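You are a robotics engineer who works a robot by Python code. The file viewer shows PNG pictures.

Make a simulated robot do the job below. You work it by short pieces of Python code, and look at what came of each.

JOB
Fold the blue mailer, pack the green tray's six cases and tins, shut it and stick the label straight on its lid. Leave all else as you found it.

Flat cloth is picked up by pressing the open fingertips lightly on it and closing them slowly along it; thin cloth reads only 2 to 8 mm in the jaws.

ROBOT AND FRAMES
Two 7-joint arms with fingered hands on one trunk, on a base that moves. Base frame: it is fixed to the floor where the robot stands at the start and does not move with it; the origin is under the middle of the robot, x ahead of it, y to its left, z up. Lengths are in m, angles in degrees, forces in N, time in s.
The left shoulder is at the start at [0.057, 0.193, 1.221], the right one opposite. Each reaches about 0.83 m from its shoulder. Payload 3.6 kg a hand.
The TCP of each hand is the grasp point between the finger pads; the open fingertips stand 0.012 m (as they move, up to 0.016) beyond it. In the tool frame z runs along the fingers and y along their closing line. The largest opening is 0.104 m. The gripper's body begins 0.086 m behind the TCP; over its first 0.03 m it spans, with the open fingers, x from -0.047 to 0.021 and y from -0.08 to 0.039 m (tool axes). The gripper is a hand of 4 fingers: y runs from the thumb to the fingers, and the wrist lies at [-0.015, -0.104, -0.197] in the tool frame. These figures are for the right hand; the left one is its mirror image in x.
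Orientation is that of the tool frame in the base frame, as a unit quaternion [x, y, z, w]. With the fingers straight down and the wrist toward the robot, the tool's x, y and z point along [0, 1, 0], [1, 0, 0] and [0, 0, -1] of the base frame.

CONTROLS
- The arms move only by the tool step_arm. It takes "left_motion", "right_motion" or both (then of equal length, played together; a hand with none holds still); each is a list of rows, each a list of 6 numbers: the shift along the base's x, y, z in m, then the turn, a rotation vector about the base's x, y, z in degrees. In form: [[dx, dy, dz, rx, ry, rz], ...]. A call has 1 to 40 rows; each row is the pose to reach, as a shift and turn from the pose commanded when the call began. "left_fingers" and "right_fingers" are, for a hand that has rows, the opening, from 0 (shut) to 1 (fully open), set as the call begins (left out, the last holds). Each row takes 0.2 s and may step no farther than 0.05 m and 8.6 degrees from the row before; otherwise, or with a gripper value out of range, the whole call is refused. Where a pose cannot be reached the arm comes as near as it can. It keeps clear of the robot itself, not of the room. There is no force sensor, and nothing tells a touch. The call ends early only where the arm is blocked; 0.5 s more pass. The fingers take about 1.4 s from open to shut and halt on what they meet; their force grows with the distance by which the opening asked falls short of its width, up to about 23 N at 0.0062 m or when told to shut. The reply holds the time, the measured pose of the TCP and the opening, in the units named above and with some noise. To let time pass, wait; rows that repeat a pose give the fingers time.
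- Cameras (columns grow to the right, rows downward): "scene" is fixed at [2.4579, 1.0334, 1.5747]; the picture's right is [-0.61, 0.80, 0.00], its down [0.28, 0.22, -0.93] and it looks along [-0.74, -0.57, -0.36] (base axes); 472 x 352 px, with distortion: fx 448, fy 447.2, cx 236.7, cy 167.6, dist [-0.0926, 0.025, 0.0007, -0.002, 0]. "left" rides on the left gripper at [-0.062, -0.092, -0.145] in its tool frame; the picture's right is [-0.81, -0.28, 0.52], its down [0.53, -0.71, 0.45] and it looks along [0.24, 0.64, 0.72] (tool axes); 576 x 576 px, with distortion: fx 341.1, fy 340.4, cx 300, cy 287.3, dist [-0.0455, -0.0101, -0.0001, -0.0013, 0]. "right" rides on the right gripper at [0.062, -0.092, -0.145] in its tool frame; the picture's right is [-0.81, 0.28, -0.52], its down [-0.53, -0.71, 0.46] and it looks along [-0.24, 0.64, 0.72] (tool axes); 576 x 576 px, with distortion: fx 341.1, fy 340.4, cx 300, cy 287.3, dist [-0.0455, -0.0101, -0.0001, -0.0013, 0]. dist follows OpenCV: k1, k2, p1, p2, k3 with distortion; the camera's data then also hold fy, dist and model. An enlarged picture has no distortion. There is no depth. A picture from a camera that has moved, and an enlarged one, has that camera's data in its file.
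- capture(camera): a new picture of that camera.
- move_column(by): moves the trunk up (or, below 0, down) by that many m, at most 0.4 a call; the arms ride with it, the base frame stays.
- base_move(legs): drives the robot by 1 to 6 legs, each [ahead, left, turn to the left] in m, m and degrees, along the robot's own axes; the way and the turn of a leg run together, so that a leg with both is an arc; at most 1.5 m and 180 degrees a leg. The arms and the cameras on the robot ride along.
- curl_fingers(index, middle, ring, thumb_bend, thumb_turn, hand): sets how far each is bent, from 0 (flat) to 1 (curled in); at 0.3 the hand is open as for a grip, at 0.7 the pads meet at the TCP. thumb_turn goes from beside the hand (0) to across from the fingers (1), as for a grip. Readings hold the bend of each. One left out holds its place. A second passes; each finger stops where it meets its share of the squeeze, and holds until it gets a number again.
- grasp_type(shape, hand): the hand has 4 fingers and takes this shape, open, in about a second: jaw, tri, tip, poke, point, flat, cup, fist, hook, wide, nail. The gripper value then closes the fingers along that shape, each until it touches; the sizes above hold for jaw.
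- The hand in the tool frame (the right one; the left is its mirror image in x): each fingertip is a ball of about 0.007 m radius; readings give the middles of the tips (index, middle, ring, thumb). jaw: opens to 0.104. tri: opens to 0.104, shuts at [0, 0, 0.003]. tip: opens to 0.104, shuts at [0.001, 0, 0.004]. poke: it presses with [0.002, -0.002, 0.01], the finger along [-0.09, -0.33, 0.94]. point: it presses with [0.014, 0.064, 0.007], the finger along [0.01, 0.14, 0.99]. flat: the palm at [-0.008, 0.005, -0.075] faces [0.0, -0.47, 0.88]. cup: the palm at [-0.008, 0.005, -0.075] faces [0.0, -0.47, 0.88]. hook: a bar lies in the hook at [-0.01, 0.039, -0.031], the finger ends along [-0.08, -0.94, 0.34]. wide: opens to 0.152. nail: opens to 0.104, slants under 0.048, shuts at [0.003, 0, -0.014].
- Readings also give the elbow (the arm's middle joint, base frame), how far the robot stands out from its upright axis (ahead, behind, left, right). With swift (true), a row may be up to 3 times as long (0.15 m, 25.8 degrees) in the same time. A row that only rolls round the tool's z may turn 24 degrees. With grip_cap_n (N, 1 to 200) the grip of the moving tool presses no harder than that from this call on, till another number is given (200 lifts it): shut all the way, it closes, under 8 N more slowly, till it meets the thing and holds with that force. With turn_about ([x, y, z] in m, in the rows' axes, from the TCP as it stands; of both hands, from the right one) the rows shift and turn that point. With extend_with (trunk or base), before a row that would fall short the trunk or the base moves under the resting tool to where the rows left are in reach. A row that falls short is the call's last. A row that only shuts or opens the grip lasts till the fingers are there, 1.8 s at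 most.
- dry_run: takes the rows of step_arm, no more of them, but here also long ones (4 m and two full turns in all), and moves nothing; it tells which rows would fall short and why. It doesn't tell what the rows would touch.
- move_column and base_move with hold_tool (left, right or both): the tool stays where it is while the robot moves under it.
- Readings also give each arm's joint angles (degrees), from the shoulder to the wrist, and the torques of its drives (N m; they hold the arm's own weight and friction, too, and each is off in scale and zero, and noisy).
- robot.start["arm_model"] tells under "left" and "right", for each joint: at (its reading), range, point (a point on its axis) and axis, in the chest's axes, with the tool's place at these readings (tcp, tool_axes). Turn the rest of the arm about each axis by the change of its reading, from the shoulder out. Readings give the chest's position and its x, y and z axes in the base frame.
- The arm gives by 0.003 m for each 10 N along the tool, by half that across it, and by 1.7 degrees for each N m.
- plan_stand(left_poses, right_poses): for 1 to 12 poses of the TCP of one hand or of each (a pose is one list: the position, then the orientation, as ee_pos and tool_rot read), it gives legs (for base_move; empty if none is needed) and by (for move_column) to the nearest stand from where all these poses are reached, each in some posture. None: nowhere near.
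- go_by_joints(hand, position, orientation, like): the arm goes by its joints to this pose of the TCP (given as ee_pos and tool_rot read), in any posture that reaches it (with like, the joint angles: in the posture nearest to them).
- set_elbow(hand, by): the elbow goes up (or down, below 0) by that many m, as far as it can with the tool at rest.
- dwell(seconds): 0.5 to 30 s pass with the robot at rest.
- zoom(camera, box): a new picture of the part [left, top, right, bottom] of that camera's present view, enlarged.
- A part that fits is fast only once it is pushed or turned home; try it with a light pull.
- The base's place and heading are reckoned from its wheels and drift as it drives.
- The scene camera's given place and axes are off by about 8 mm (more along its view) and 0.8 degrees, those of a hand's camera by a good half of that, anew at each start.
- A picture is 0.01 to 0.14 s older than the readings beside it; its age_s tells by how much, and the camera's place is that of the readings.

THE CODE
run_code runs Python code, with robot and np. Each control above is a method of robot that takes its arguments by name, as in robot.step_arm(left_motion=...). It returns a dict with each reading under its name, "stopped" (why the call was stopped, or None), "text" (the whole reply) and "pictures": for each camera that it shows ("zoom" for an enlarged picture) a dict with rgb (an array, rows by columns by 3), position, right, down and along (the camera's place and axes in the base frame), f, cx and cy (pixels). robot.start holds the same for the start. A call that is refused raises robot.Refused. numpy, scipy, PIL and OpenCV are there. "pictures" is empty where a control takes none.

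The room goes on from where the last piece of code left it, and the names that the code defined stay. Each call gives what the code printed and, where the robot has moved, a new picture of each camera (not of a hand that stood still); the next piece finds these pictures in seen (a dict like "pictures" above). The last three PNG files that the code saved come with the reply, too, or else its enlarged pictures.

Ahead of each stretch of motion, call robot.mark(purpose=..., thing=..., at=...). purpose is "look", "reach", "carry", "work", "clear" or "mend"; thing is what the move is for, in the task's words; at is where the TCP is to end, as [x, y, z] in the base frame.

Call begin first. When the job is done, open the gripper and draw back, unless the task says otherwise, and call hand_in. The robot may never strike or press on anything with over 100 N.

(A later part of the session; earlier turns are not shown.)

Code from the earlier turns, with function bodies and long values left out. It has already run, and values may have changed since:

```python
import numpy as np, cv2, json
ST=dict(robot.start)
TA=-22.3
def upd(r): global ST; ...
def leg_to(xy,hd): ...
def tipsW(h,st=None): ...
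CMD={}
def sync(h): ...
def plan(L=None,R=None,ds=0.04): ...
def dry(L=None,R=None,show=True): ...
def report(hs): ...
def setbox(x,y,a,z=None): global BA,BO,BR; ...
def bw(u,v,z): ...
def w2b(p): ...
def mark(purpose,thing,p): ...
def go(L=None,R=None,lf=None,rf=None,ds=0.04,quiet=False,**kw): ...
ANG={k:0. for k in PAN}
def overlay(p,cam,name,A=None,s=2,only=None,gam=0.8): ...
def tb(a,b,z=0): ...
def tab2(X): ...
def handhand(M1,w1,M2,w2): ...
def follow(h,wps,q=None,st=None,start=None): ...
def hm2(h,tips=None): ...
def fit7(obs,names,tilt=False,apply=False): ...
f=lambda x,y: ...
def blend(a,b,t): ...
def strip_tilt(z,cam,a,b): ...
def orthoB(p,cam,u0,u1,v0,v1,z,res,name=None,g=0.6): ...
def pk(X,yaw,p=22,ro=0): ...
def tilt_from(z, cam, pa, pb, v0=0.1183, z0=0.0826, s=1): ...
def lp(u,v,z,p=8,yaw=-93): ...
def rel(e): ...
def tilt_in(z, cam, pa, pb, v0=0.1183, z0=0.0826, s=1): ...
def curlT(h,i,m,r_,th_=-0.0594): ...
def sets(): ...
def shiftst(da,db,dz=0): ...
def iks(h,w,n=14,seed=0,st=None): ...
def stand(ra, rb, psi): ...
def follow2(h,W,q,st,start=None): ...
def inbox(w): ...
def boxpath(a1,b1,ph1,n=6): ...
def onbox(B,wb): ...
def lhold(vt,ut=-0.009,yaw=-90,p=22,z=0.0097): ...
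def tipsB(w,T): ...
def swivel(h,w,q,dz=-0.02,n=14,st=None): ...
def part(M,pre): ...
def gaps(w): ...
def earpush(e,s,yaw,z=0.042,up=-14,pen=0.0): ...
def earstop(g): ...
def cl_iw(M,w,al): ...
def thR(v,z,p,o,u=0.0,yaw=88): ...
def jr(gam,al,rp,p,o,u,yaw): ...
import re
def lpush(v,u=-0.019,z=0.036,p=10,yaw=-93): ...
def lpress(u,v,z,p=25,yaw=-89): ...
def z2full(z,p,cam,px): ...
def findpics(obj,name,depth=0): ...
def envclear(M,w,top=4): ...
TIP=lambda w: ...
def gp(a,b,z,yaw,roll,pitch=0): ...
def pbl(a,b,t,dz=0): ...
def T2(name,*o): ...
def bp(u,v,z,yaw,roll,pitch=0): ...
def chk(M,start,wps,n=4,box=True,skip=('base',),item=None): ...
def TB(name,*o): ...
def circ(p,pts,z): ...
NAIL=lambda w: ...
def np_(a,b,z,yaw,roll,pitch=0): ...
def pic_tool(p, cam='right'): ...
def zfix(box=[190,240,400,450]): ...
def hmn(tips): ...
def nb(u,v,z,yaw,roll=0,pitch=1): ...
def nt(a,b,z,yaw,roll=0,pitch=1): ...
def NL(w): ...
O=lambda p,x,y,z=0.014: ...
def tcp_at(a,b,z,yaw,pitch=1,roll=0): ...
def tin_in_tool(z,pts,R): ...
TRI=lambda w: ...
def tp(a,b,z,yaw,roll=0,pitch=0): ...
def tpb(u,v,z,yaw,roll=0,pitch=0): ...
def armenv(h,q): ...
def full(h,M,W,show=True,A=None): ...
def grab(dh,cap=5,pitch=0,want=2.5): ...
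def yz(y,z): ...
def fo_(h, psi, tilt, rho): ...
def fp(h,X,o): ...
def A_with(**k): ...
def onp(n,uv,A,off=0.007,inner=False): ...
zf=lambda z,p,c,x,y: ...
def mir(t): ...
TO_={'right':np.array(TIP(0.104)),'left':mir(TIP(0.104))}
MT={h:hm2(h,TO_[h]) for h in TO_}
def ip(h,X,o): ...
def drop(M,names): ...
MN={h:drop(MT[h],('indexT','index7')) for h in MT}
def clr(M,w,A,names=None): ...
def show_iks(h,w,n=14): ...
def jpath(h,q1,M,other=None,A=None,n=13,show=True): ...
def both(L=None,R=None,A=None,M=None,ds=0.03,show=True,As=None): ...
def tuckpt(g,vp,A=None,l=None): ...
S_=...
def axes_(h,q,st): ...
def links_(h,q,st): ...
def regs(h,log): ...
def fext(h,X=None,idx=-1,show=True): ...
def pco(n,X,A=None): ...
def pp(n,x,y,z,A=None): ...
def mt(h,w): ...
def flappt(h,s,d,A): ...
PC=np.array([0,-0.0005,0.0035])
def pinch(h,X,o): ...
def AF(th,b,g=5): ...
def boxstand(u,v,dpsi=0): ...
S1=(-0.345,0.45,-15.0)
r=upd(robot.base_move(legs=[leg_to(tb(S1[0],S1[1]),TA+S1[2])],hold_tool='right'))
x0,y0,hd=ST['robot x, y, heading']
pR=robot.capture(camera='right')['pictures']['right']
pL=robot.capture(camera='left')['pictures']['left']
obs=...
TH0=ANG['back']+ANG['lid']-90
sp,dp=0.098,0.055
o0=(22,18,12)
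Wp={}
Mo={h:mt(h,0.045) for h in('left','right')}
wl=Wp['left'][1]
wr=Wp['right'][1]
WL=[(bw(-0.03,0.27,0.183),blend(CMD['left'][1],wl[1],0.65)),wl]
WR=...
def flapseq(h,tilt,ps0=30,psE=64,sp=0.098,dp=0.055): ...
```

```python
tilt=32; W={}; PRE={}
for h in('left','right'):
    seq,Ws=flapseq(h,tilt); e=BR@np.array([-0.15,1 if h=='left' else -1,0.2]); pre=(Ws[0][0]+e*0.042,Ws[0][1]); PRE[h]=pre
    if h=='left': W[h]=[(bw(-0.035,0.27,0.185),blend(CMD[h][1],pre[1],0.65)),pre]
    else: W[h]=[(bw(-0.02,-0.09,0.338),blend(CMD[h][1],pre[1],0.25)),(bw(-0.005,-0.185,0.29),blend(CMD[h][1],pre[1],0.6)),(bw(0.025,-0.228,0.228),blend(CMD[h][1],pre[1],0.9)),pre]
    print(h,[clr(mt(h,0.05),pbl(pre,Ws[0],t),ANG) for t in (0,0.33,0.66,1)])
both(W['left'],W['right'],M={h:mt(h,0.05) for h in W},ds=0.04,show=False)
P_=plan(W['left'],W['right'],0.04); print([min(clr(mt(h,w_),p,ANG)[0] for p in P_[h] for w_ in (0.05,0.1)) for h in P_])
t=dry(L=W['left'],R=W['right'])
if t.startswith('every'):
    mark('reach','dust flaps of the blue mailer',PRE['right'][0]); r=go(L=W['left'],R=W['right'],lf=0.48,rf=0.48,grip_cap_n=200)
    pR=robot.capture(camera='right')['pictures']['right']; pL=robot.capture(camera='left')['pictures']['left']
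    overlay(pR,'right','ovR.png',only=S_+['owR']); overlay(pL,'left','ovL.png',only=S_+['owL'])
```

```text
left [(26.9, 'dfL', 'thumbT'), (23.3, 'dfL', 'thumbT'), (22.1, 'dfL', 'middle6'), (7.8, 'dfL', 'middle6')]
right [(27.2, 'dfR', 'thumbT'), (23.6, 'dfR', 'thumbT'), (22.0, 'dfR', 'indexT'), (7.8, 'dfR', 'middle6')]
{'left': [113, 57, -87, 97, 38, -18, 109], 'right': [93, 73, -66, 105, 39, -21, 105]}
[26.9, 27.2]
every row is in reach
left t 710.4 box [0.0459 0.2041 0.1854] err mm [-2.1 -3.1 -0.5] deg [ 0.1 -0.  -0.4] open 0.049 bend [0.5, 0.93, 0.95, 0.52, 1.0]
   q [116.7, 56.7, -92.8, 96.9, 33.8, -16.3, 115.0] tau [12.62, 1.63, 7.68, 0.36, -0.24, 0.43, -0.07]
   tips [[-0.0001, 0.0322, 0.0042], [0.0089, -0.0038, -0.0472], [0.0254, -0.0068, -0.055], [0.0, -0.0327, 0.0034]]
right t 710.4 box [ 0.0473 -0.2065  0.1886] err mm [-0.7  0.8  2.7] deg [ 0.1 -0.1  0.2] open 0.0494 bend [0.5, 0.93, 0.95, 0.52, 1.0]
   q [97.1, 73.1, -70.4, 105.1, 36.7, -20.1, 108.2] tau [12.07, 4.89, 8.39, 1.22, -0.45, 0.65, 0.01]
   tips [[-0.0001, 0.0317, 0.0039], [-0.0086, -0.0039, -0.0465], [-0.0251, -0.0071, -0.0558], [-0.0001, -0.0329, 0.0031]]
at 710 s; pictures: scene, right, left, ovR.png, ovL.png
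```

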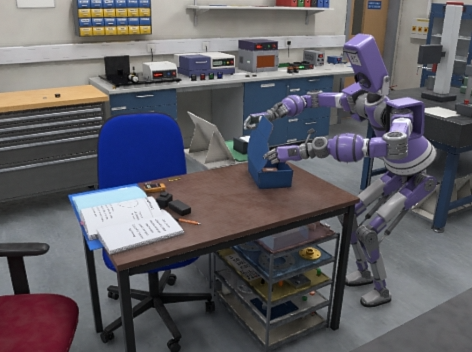

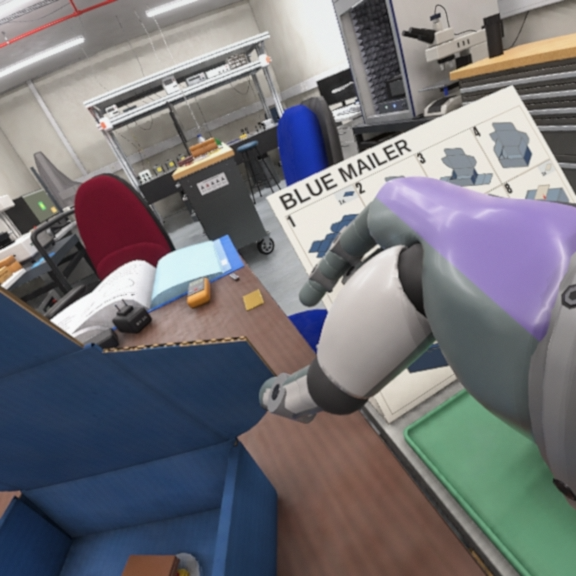

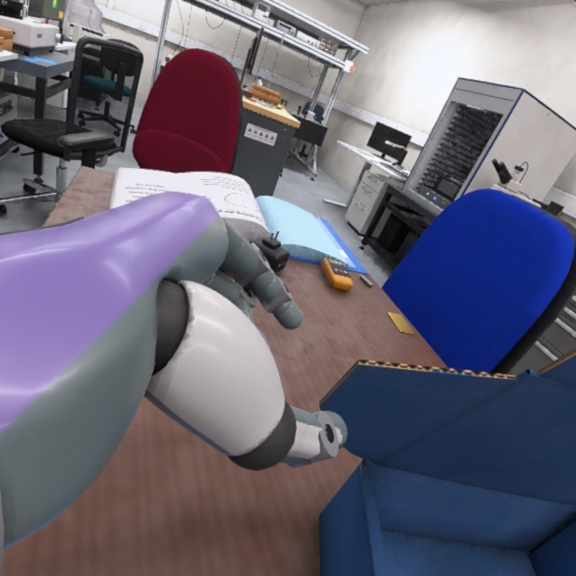

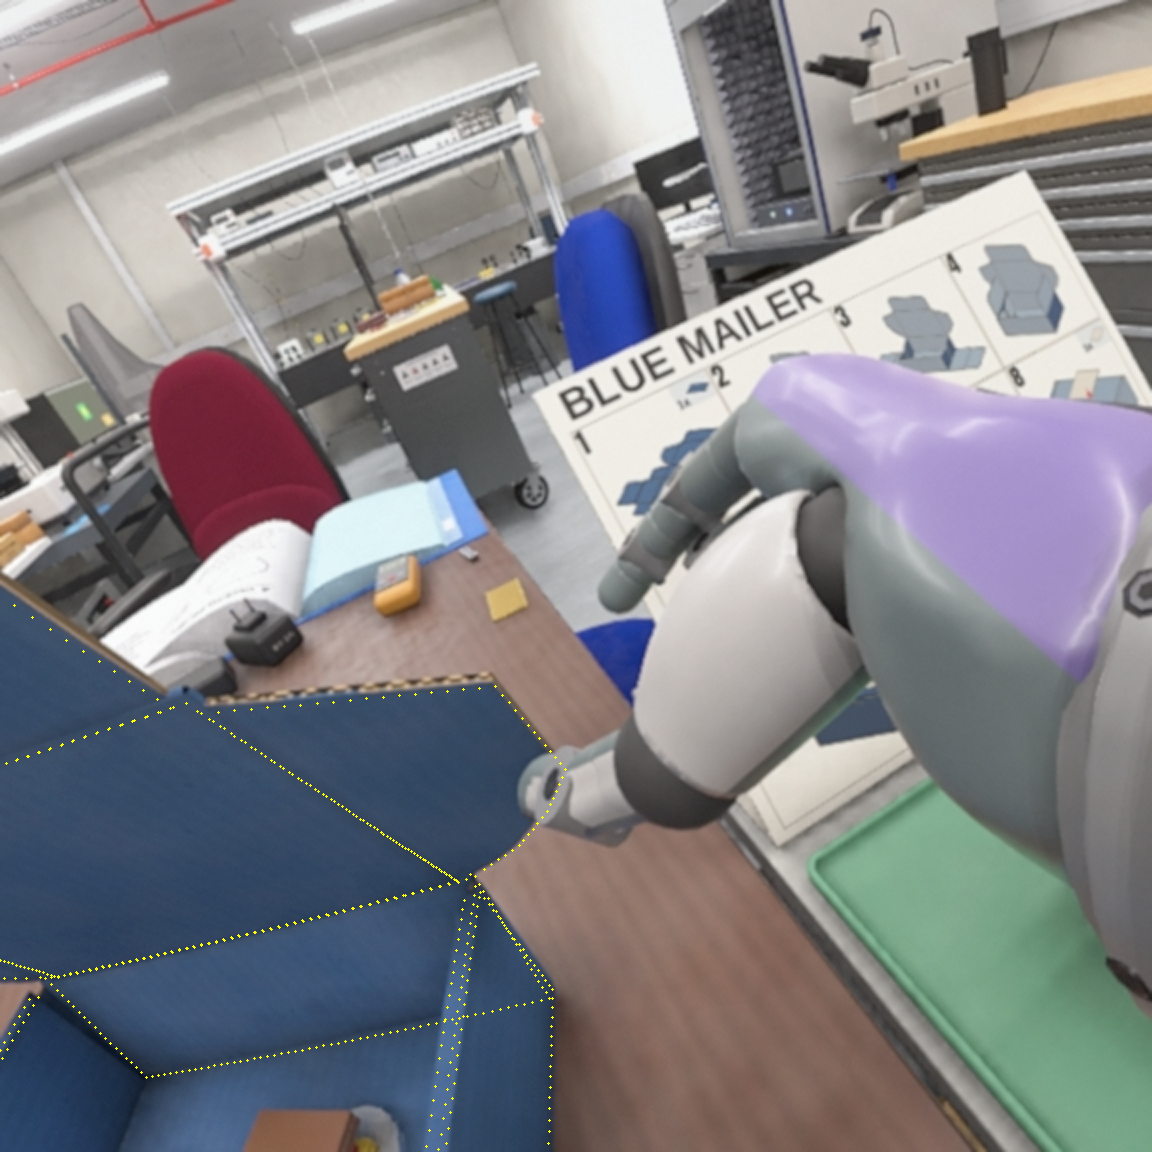

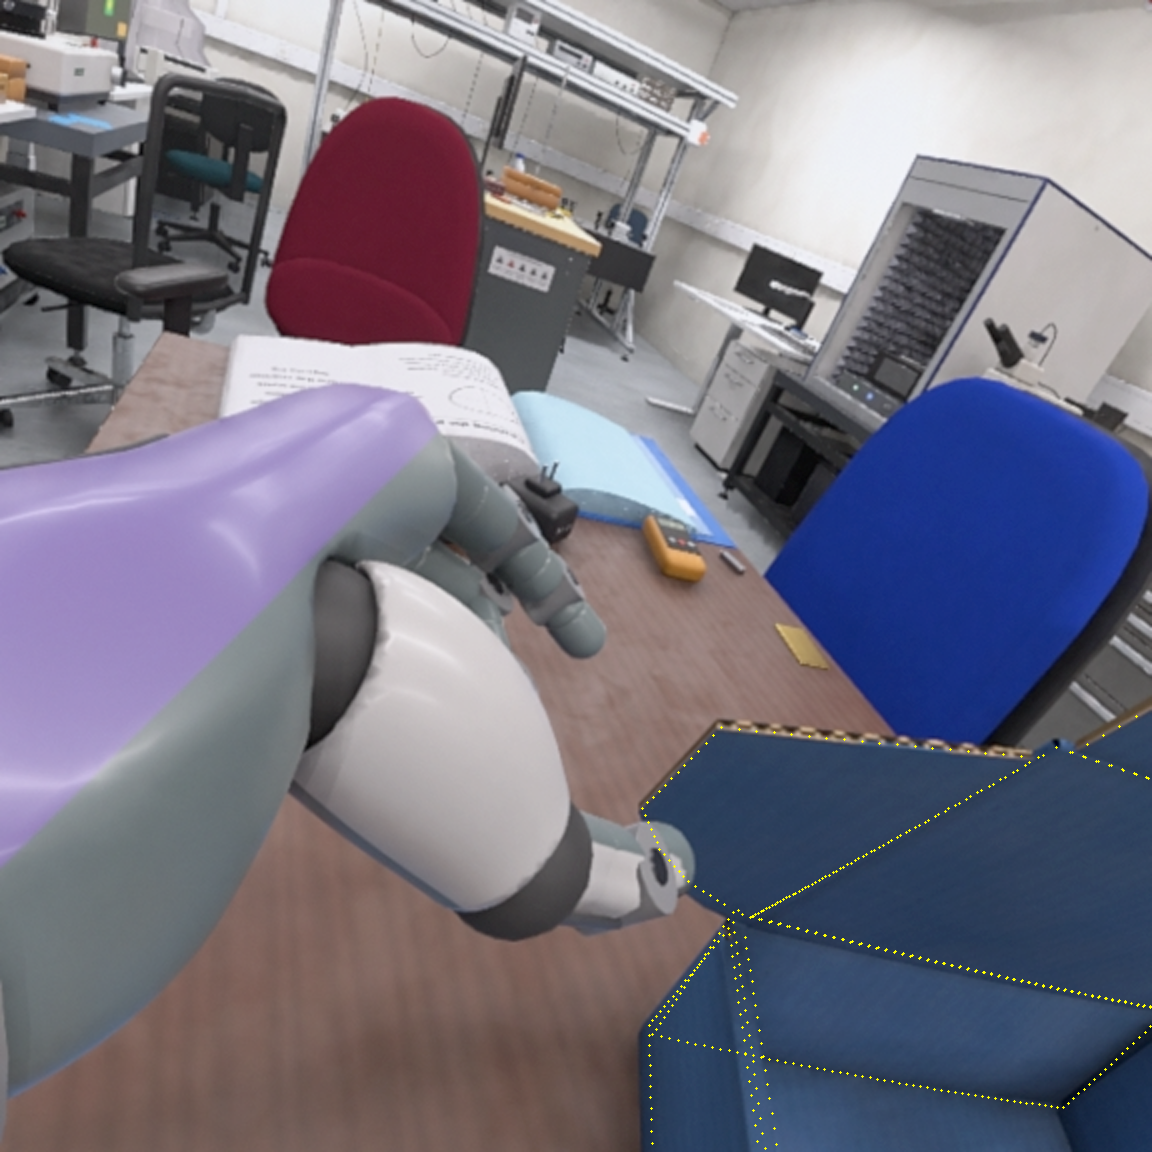

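```python
FS={h:flapseq(h,tilt)[1] for h in('left','right')}
mark('reach','dust flaps of the blue mailer',FS['right'][0][0])
r=go(L=[(FS['left'][0][0],FS['left'][0][1],0.018)],R=[(FS['right'][0][0],FS['right'][0][1],0.018)],quiet=True)
r=go(L=[FS['left'][0]],R=[FS['right'][0]],lf=0.0,rf=0.0)
for h in('left','right'): print(h,np.round(w2b(tipsW(h))[[0,3]],4).tolist()); fext(h,np.array(ST[h+'_ee_pos']))
pR=robot.capture(camera='right')['pictures']['right']; pL=robot.capture(camera='left')['pictures']['left']
overlay(pR,'right','ovR.png',only=S_+['owR']); overlay(pL,'left','ovL.png',only=S_+['owL'])
```

```text
left t 714.7 box [0.0552 0.1612 0.1775] err mm [ 1.  -4.1 -0. ] deg [ 0.1 -0.  -0.4] open 0.0007 bend [0.7, 0.98, 1.0, 0.7, 1.0]
   q [111.1, 51.0, -86.4, 97.0, 27.7, -22.5, 118.2] tau [13.93, 2.67, 8.08, -0.64, -0.56, 0.21, 0.0]
   tips [[-0.0021, 0.0057, 0.0027], [0.0083, -0.0027, -0.0542], [0.0253, -0.0057, -0.0617], [0.0008, -0.0071, 0.0021]]
right t 714.7 box [ 0.0554 -0.1635  0.1785] err mm [1.1 1.8 1. ] deg [ 0.  -0.2  0.1] open 0.0 bend [0.7, 0.97, 0.99, 0.68, 1.0]
   q [93.5, 66.8, -66.3, 106.1, 28.7, -26.2, 113.3] tau [13.9, 5.59, 7.95, 0.63, -0.48, 0.39, -0.11]
   tips [[0.0024, 0.002, 0.0036], [-0.0092, -0.004, -0.053], [-0.0249, -0.0069, -0.0608], [-0.0009, -0.0088, 0.0024]]
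left [[0.0617, 0.1603, 0.1788], [0.0496, 0.1574, 0.1745]]
left F (box axes) [3.3 0.7 0.6] +- [1.  0.5 0.3] misfit [-0.4  0.2 -0.2 -0.2 -0.6  0.3  0.3]
right [[0.0589, -0.1603, 0.1789], [0.0484, -0.1587, 0.1749]]
right F (box axes) [-1.1 -2.1  0.2] +- [1.1 0.6 0.3] misfit [-1.9  0.3 -0.1  0.6 -1.1 -0.1  1.9]
at 715 s; pictures: scene, right, left, ovR.png, ovL.png
```

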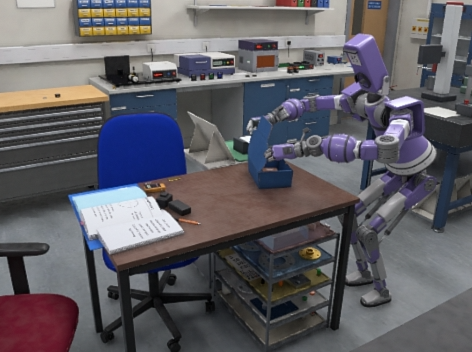

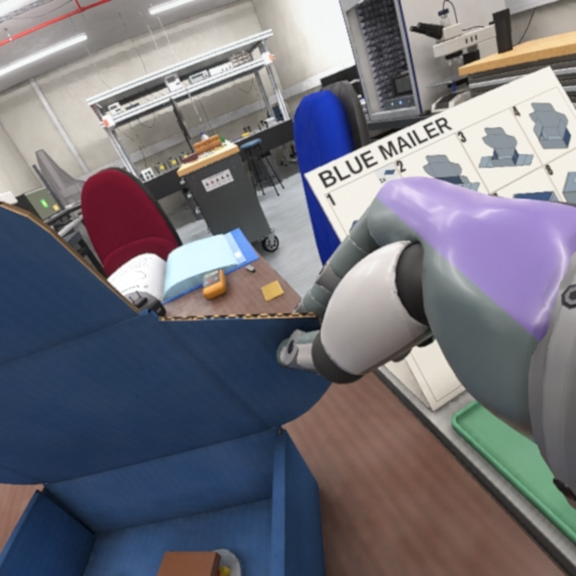

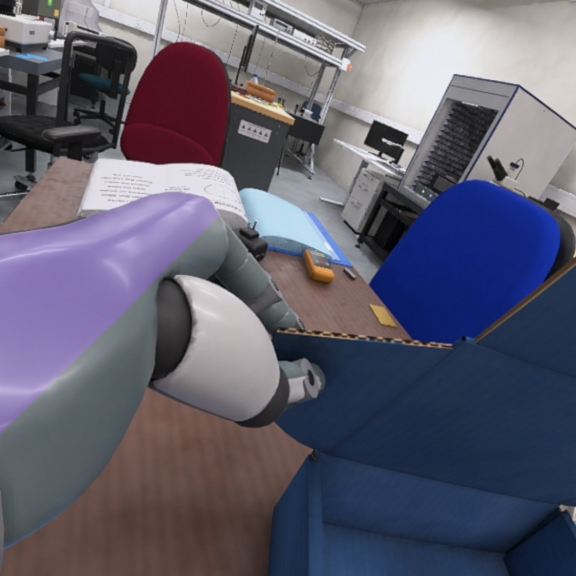

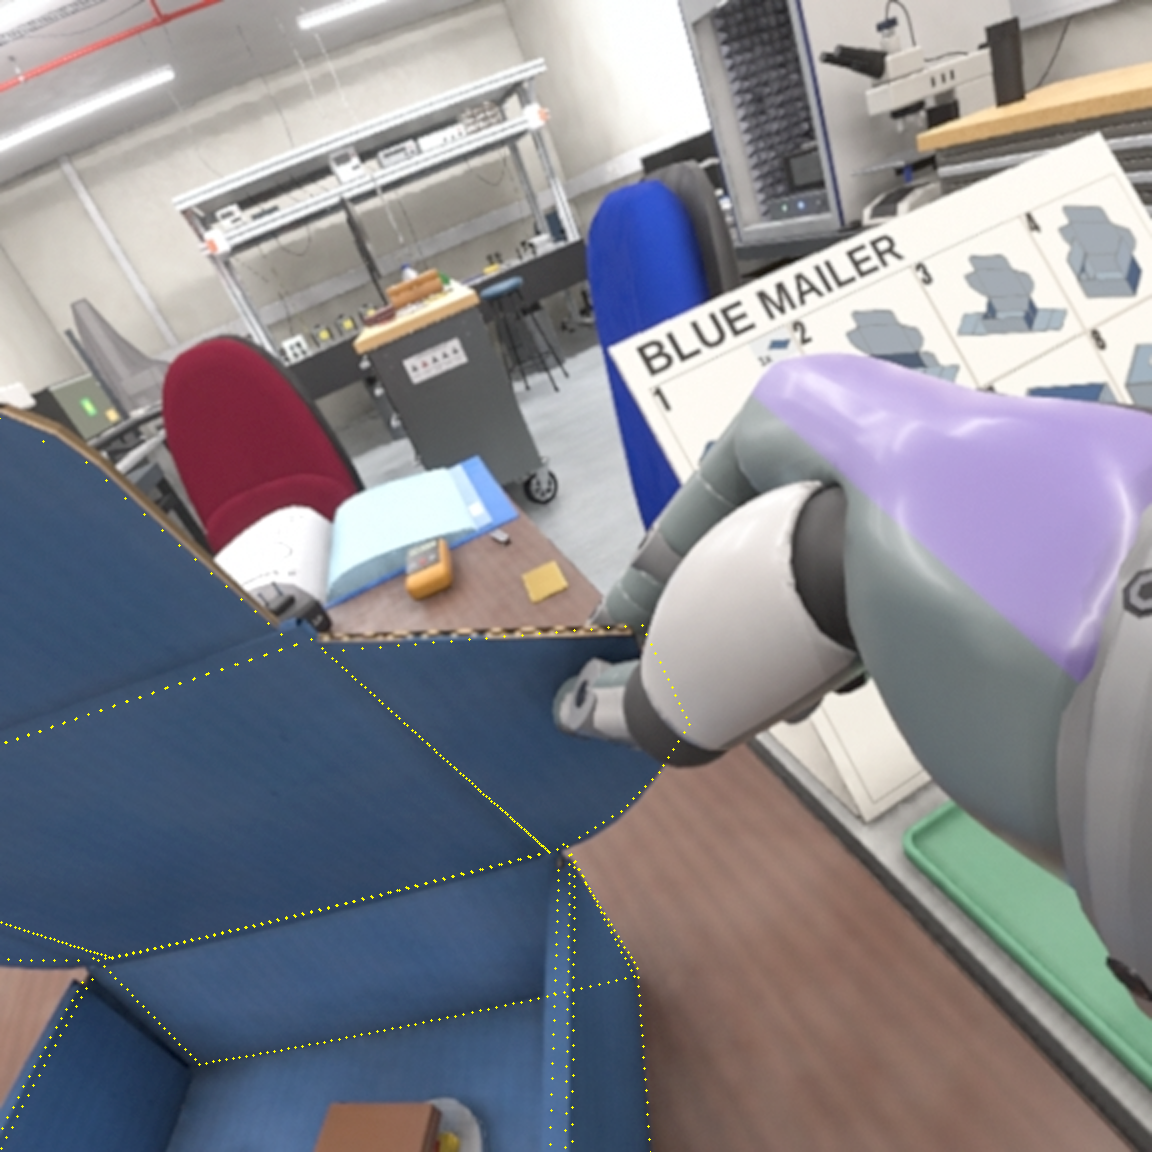

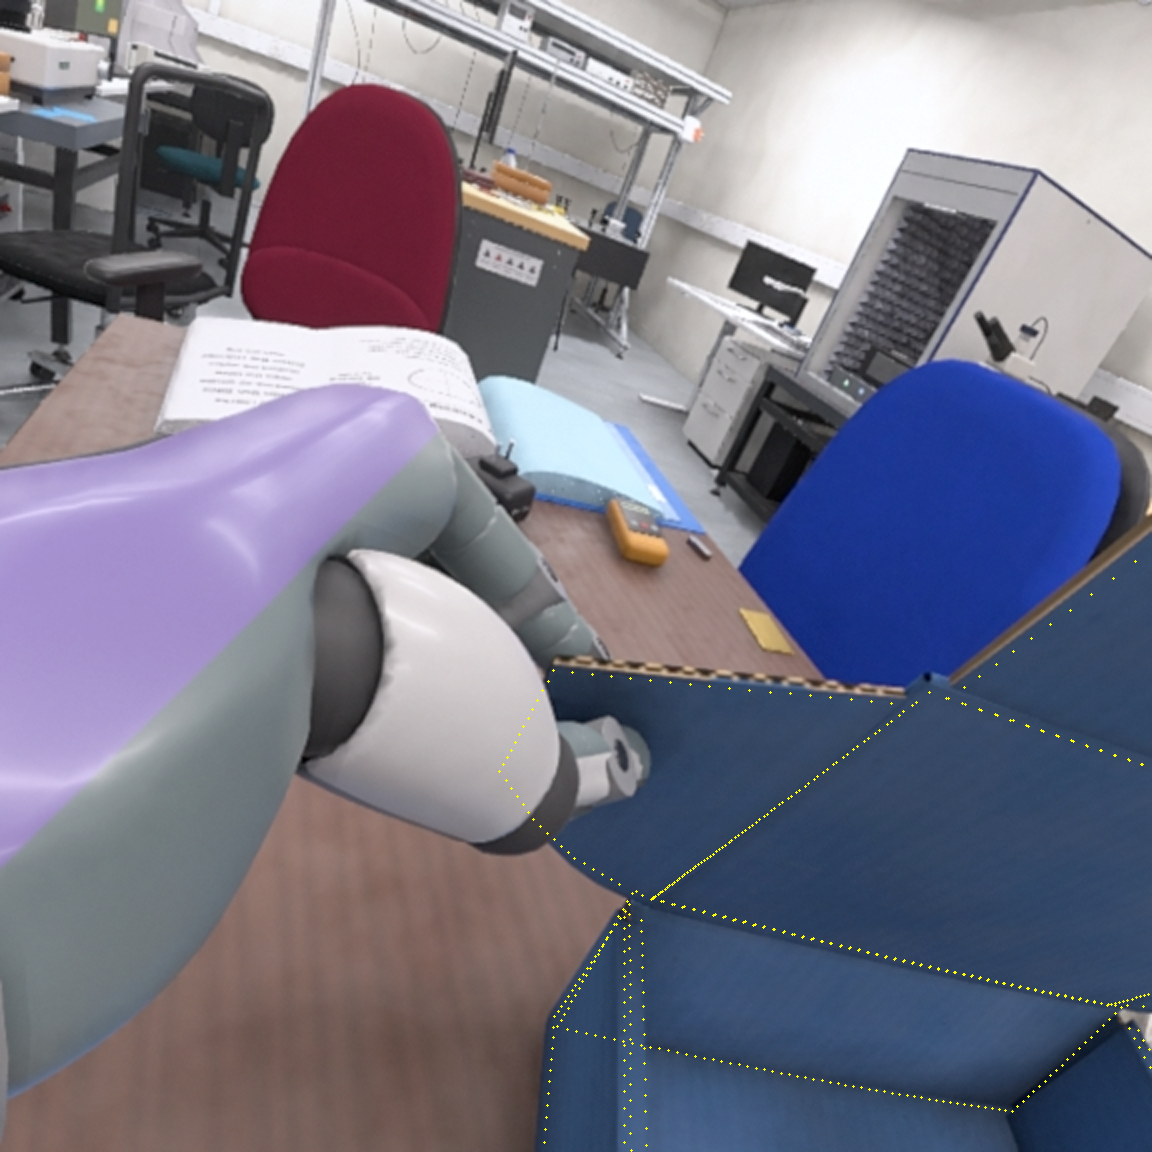

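```python
dp=0.052; OFF={h:w2b(CMD[h][0]+CMD[h][1]@PC)-flappt(h,sp,dp,ANG if 0 else AF(TH0,0,1)) for h in('left','right')}; print(OFF)
def fpose(h,th,b,ps,ro,d=(0,0,0),tl=None): return pinch(h,flappt(h,sp,dp,AF(th,b,1))+OFF[h]+np.array(d)*[1,1 if h=='left' else -1,1],(ps,tl or tilt,ro))
seq=[(TH0-0.5,3,36,12,(0,-0.0003,0)),(TH0-1,9,41,12,(0,-0.0007,0)),(TH0-1,17,44,11,(0,-0.001,0)),(TH0-1,25,46,10,(0,-0.001,0)),(TH0-1.5,33,48,9,(0,-0.001,0)),(TH0-2,42,50,8,(0,-0.001,0))]
W={h:[fpose(h,*s_) for s_ in seq] for h in('left','right')}
t=dry(L=W['left'],R=W['right'])
def post(A=None,only=None):
    global pR,pL
    pR=robot.capture(camera='right')['pictures']['right']; pL=robot.capture(camera='left')['pictures']['left']
    overlay(pR,'right','ovR.png',A=A,only=only or S_+['owR']); overlay(pL,'left','ovL.png',A=A,only=only or S_+['owL'])
if t.startswith('every'):
    mark('work','dust flaps of the blue mailer',W['right'][-1][0]); r=go(L=W['left'],R=W['right'])
    for h in('left','right'): print(h,np.round(w2b(tipsW(h))[[0,3]],4).tolist()); fext(h,np.array(ST[h+'_ee_pos']))
    post(AF(TH0-2,42,1))
```

```text
{'left': array([-0.   ,  0.003,  0.   ]), 'right': array([-0.   , -0.003,  0.   ])}
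every row is in reach
left t 716.4 box [0.0232 0.154  0.1694] err mm [0.  3.6 0.3] deg [ 0.2 -0.2  0.6] open 0.0003 bend [0.7, 1.0, 1.0, 0.7, 1.0]
   q [101.0, 46.8, -77.0, 113.6, 8.5, -62.7, 139.4] tau [11.35, -3.18, 6.63, 4.66, -0.5, 1.71, -0.07]
   tips [[-0.0011, 0.0062, 0.0049], [0.0089, -0.0024, -0.0592], [0.0257, -0.0037, -0.066], [0.0025, -0.0052, 0.0013]]
right t 716.4 box [ 0.0245 -0.1538  0.1691] err mm [ 1.3 -3.4  0. ] deg [-0.2 -0.  -0.4] open 0.0 bend [0.7, 1.0, 1.0, 0.69, 1.0]
   q [85.5, 60.7, -60.4, 121.9, 7.5, -65.1, 137.7] tau [13.26, 1.06, 6.55, 4.39, -0.65, 1.62, -0.09]
   tips [[0.0021, 0.0033, 0.0043], [-0.0089, -0.0029, -0.0595], [-0.0247, -0.0049, -0.0648], [-0.0004, -0.0083, 0.0022]]
left [[0.031, 0.1553, 0.1685], [0.0197, 0.1507, 0.166]]
left F (box axes) [-2.5 -7.2  0.6] +- [1.  0.3 0.4] misfit [ 0.4  4.  -2.7 -0.2 -0.6  2.   1. ]
right [[0.0302, -0.1529, 0.169], [0.0201, -0.1469, 0.1666]]
right F (box axes) [-0.8  6.1  0.3] +- [0.9 0.3 0.3] misfit [-1.8  0.8 -0.2  0.1 -0.   0.2  2.4]
at 717 s; pictures: scene, right, left, ovR.png, ovL.png
```

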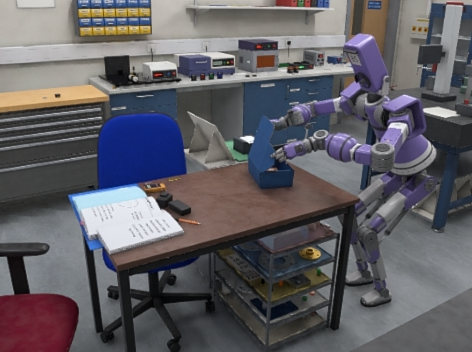

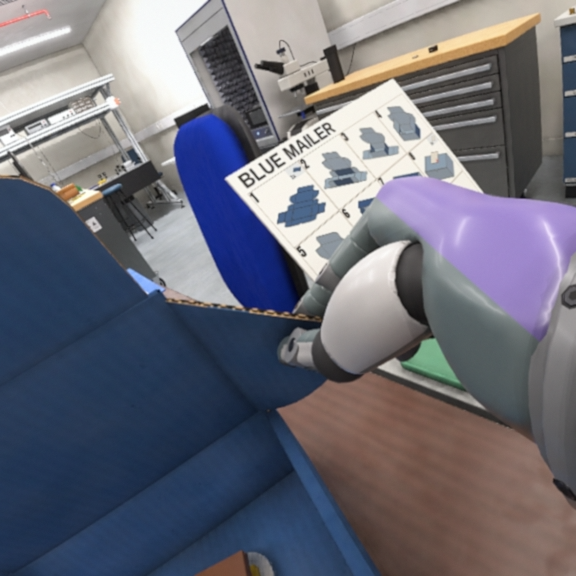

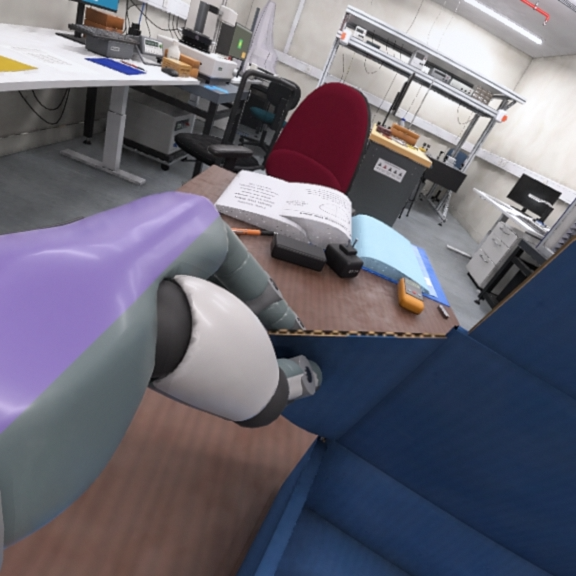

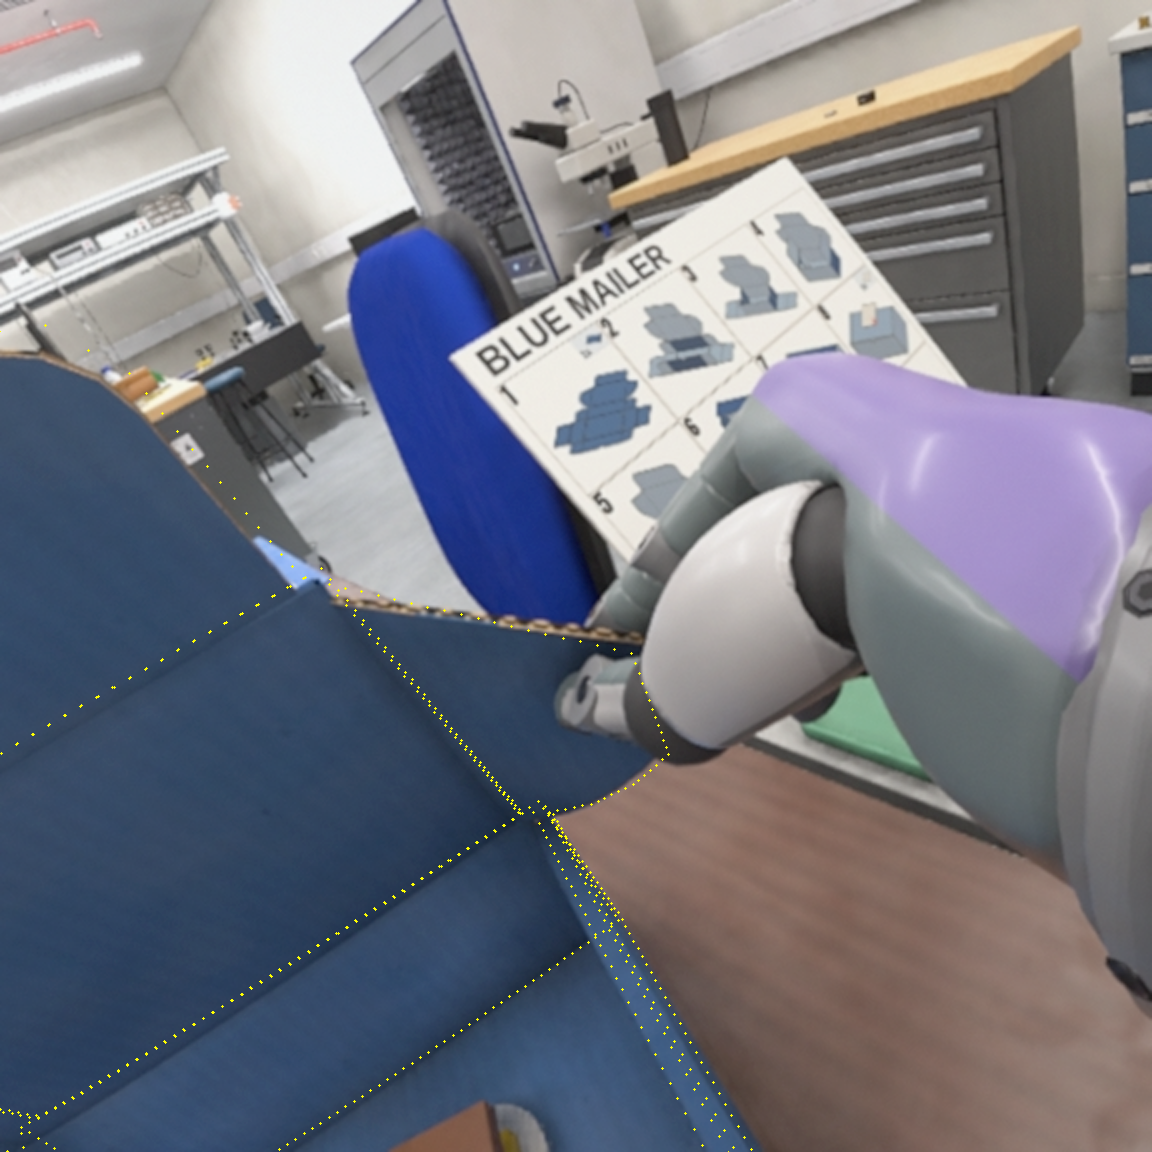

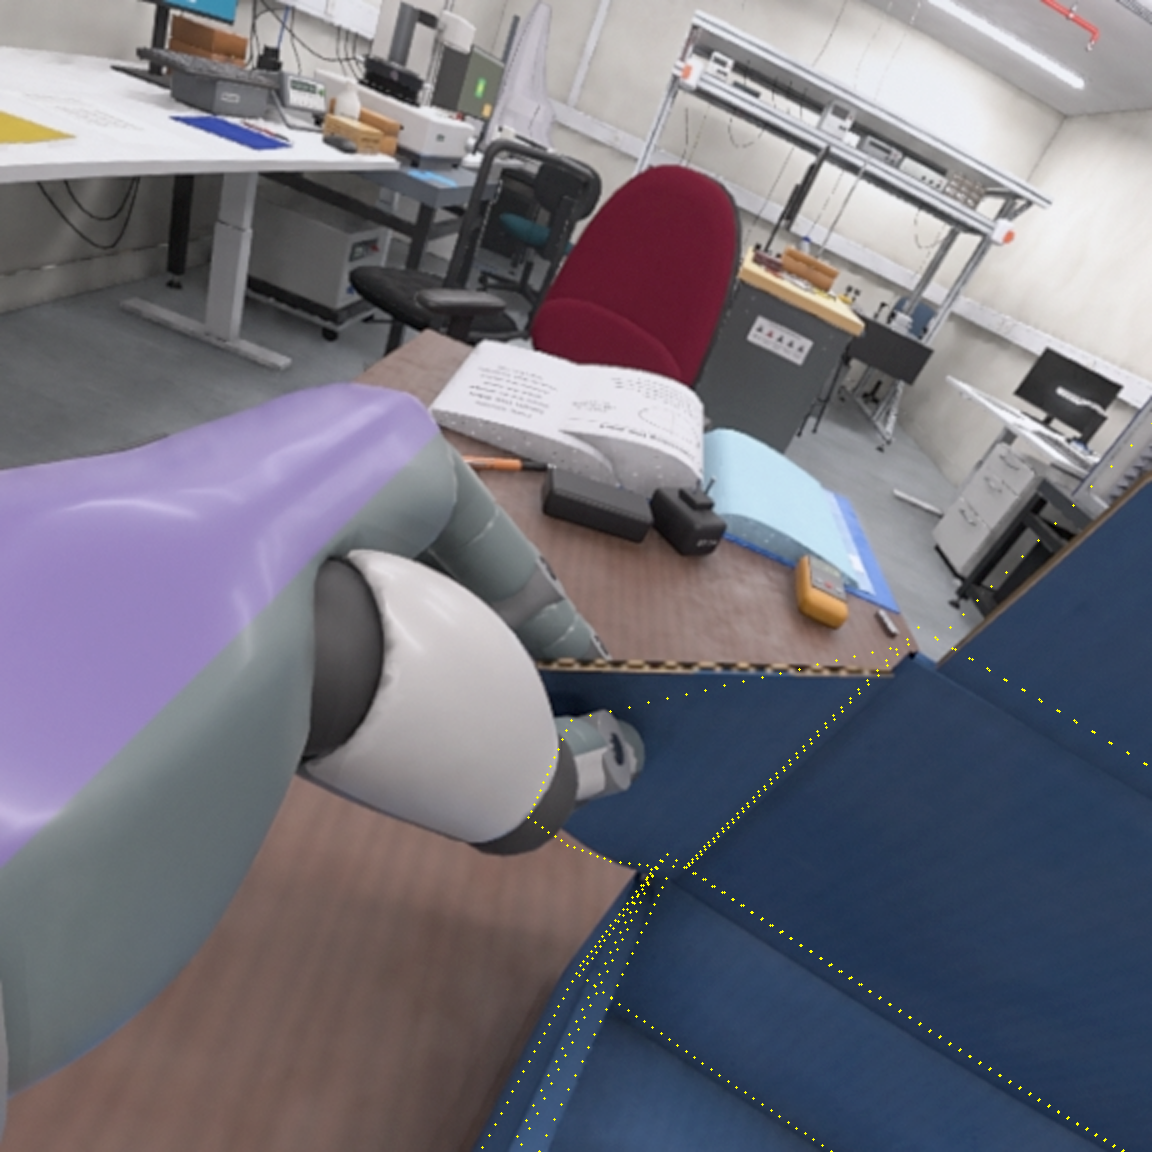

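```python
ANG.update(AF(TH0-2,35,1))
obs=[(pR,'right','lid',(0.3065,-0.1075,0.003),f(318,582)),
(pR,'right','dfR',(0.301,-0.1085,0.003),f(332,604)),
(pR,'right','lid',(0.157,-0.1075,0.003),f(520,816)),
(pR,'right','base',(0.074,-0.110,0.003),f(590,940)),
(pR,'right','owR',(0.078,-0.2005),f(553,816)),
(pL,'left','lid',(0.3065,0.1075,0.003),f(916,656)),
(pL,'left','dfL',(0.301,0.1085,0.003),f(890,677)),
(pL,'left','owL',(0.078,0.2005),f(637,872)),
(pL,'left','lid',(0.157,0.1075,0.003),f(668,872)),
(pL,'left','base',(0.074,0.110,0.003),f(612,1003)),
]
x=fit7(obs,['lid'],tilt=True); x=fit7(obs,['lid'],apply=True)
def flapang(h):
    X=w2b(tipsW(h))[[0,3]].mean(0); Y=pco('lid',X); s=Y[0]-0.157; dv=abs(Y[1])-0.1075; dn=Y[2]-0.0015
    return round(s,4),round(float(np.hypot(dv,dn)),4),round(float(np.degrees(np.arctan2(dn,dv))),1)
print(flapang('left'),flapang('right'))
```

```text
{'lid': 25.1} pose [-8.4  0.4  1.8  0.8  0.1  2.4] res [1, 2, 0, -1, -1, 3, 8, -1, -4, -1, -2, 1, 3, -2, 2, 0, 1, 5, -19, -2]
{'lid': 23.9} pose [-6.7  0.2  1.8] res [1, 2, 0, -1, -1, 4, 8, -2, -4, -1, -4, 1, 1, -2, 2, 1, 1, 5, -18, -2]
table [0.2306 0.2437 0.    ] -18.1
(np.float64(0.0955), 0.049, 25.4) (np.float64(0.0989), 0.0529, 34.7)
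at 717 s; pictures: none, as the robot has not moved
```

```python
sp,dp=0.097,0.051; OFF={'left':np.array([0,-0.002,0]),'right':np.array([0,0.002,0])}
for h in OFF: print(h,np.round(w2b(CMD[h][0]+CMD[h][1]@PC),4),np.round(flappt(h,sp,dp,AF(16.5,40,1))+OFF[h],4))
seq=[(16,46,51,7),(15,55,53.5,5),(14,64,56,3),(13,72,58,2)]
W={h:[fpose(h,*s_) for s_ in seq] for h in('left','right')}
t=dry(L=W['left'],R=W['right'])
if t.startswith('every'):
    mark('work','dust flaps of the blue mailer',W['right'][-1][0]); r=go(L=W['left'],R=W['right'])
    for h in('left','right'): print(h,np.round(w2b(tipsW(h))[[0,3]],4).tolist(),flapang(h)); fext(h,np.array(ST[h+'_ee_pos']))
    post(AF(13,72,1))
```

```text
left [0.0364 0.1469 0.1672] [0.0262 0.1446 0.1659]
right [ 0.0271 -0.1492  0.1672] [ 0.0262 -0.1446  0.1659]
every row is in reach
left t 718.0 box [0.0133 0.1244 0.1681] err mm [-0.5  1.1  0.4] deg [ 0.3 -0.1  0.4] open 0.0003 bend [0.7, 1.0, 1.0, 0.7, 1.0]
   q [100.4, 37.0, -76.5, 117.0, 7.1, -86.3, 148.1] tau [13.42, -2.41, 6.4, 2.93, -0.89, 1.16, -0.06]
   tips [[-0.0025, 0.0057, 0.0025], [0.0089, -0.0024, -0.0592], [0.0257, -0.0037, -0.066], [-0.0021, -0.0063, 0.0021]]
right t 718.0 box [ 0.0136 -0.1256  0.1706] err mm [-0.2 -2.3  2.9] deg [-0.4 -0.2 -0.8] open 0.0 bend [0.7, 1.0, 1.0, 0.69, 1.0]
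   q [87.2, 51.0, -61.0, 124.4, 6.1, -84.8, 142.9] tau [12.77, -0.01, 5.08, 3.45, -0.26, 1.45, -0.16]
   tips [[0.0021, 0.0033, 0.0043], [-0.0089, -0.0029, -0.0595], [-0.0247, -0.0049, -0.0648], [0.0021, -0.009, 0.0031]]
left [[0.0193, 0.1273, 0.1691], [0.0124, 0.1175, 0.1685]] (np.float64(0.1032), 0.0433, 69.9)
left F (box axes) [-1.7 -4.9  1.9] +- [0.8 0.2 0.3] misfit [-5.6  3.  -0.4  2.2 -2.7  1.3  1. ]
right [[0.0194, -0.1258, 0.1702], [0.012, -0.116, 0.1704]] (np.float64(0.1047), 0.0425, 71.6)
right F (box axes) [ 0.9  6.2 -2.3] +- [0.8 0.3 0.3] misfit [-1.7  0.2 -0.3  0.3 -0.5  0.1  1.1]
at 718 s; pictures: scene, right, left, ovR.png, ovL.png
```

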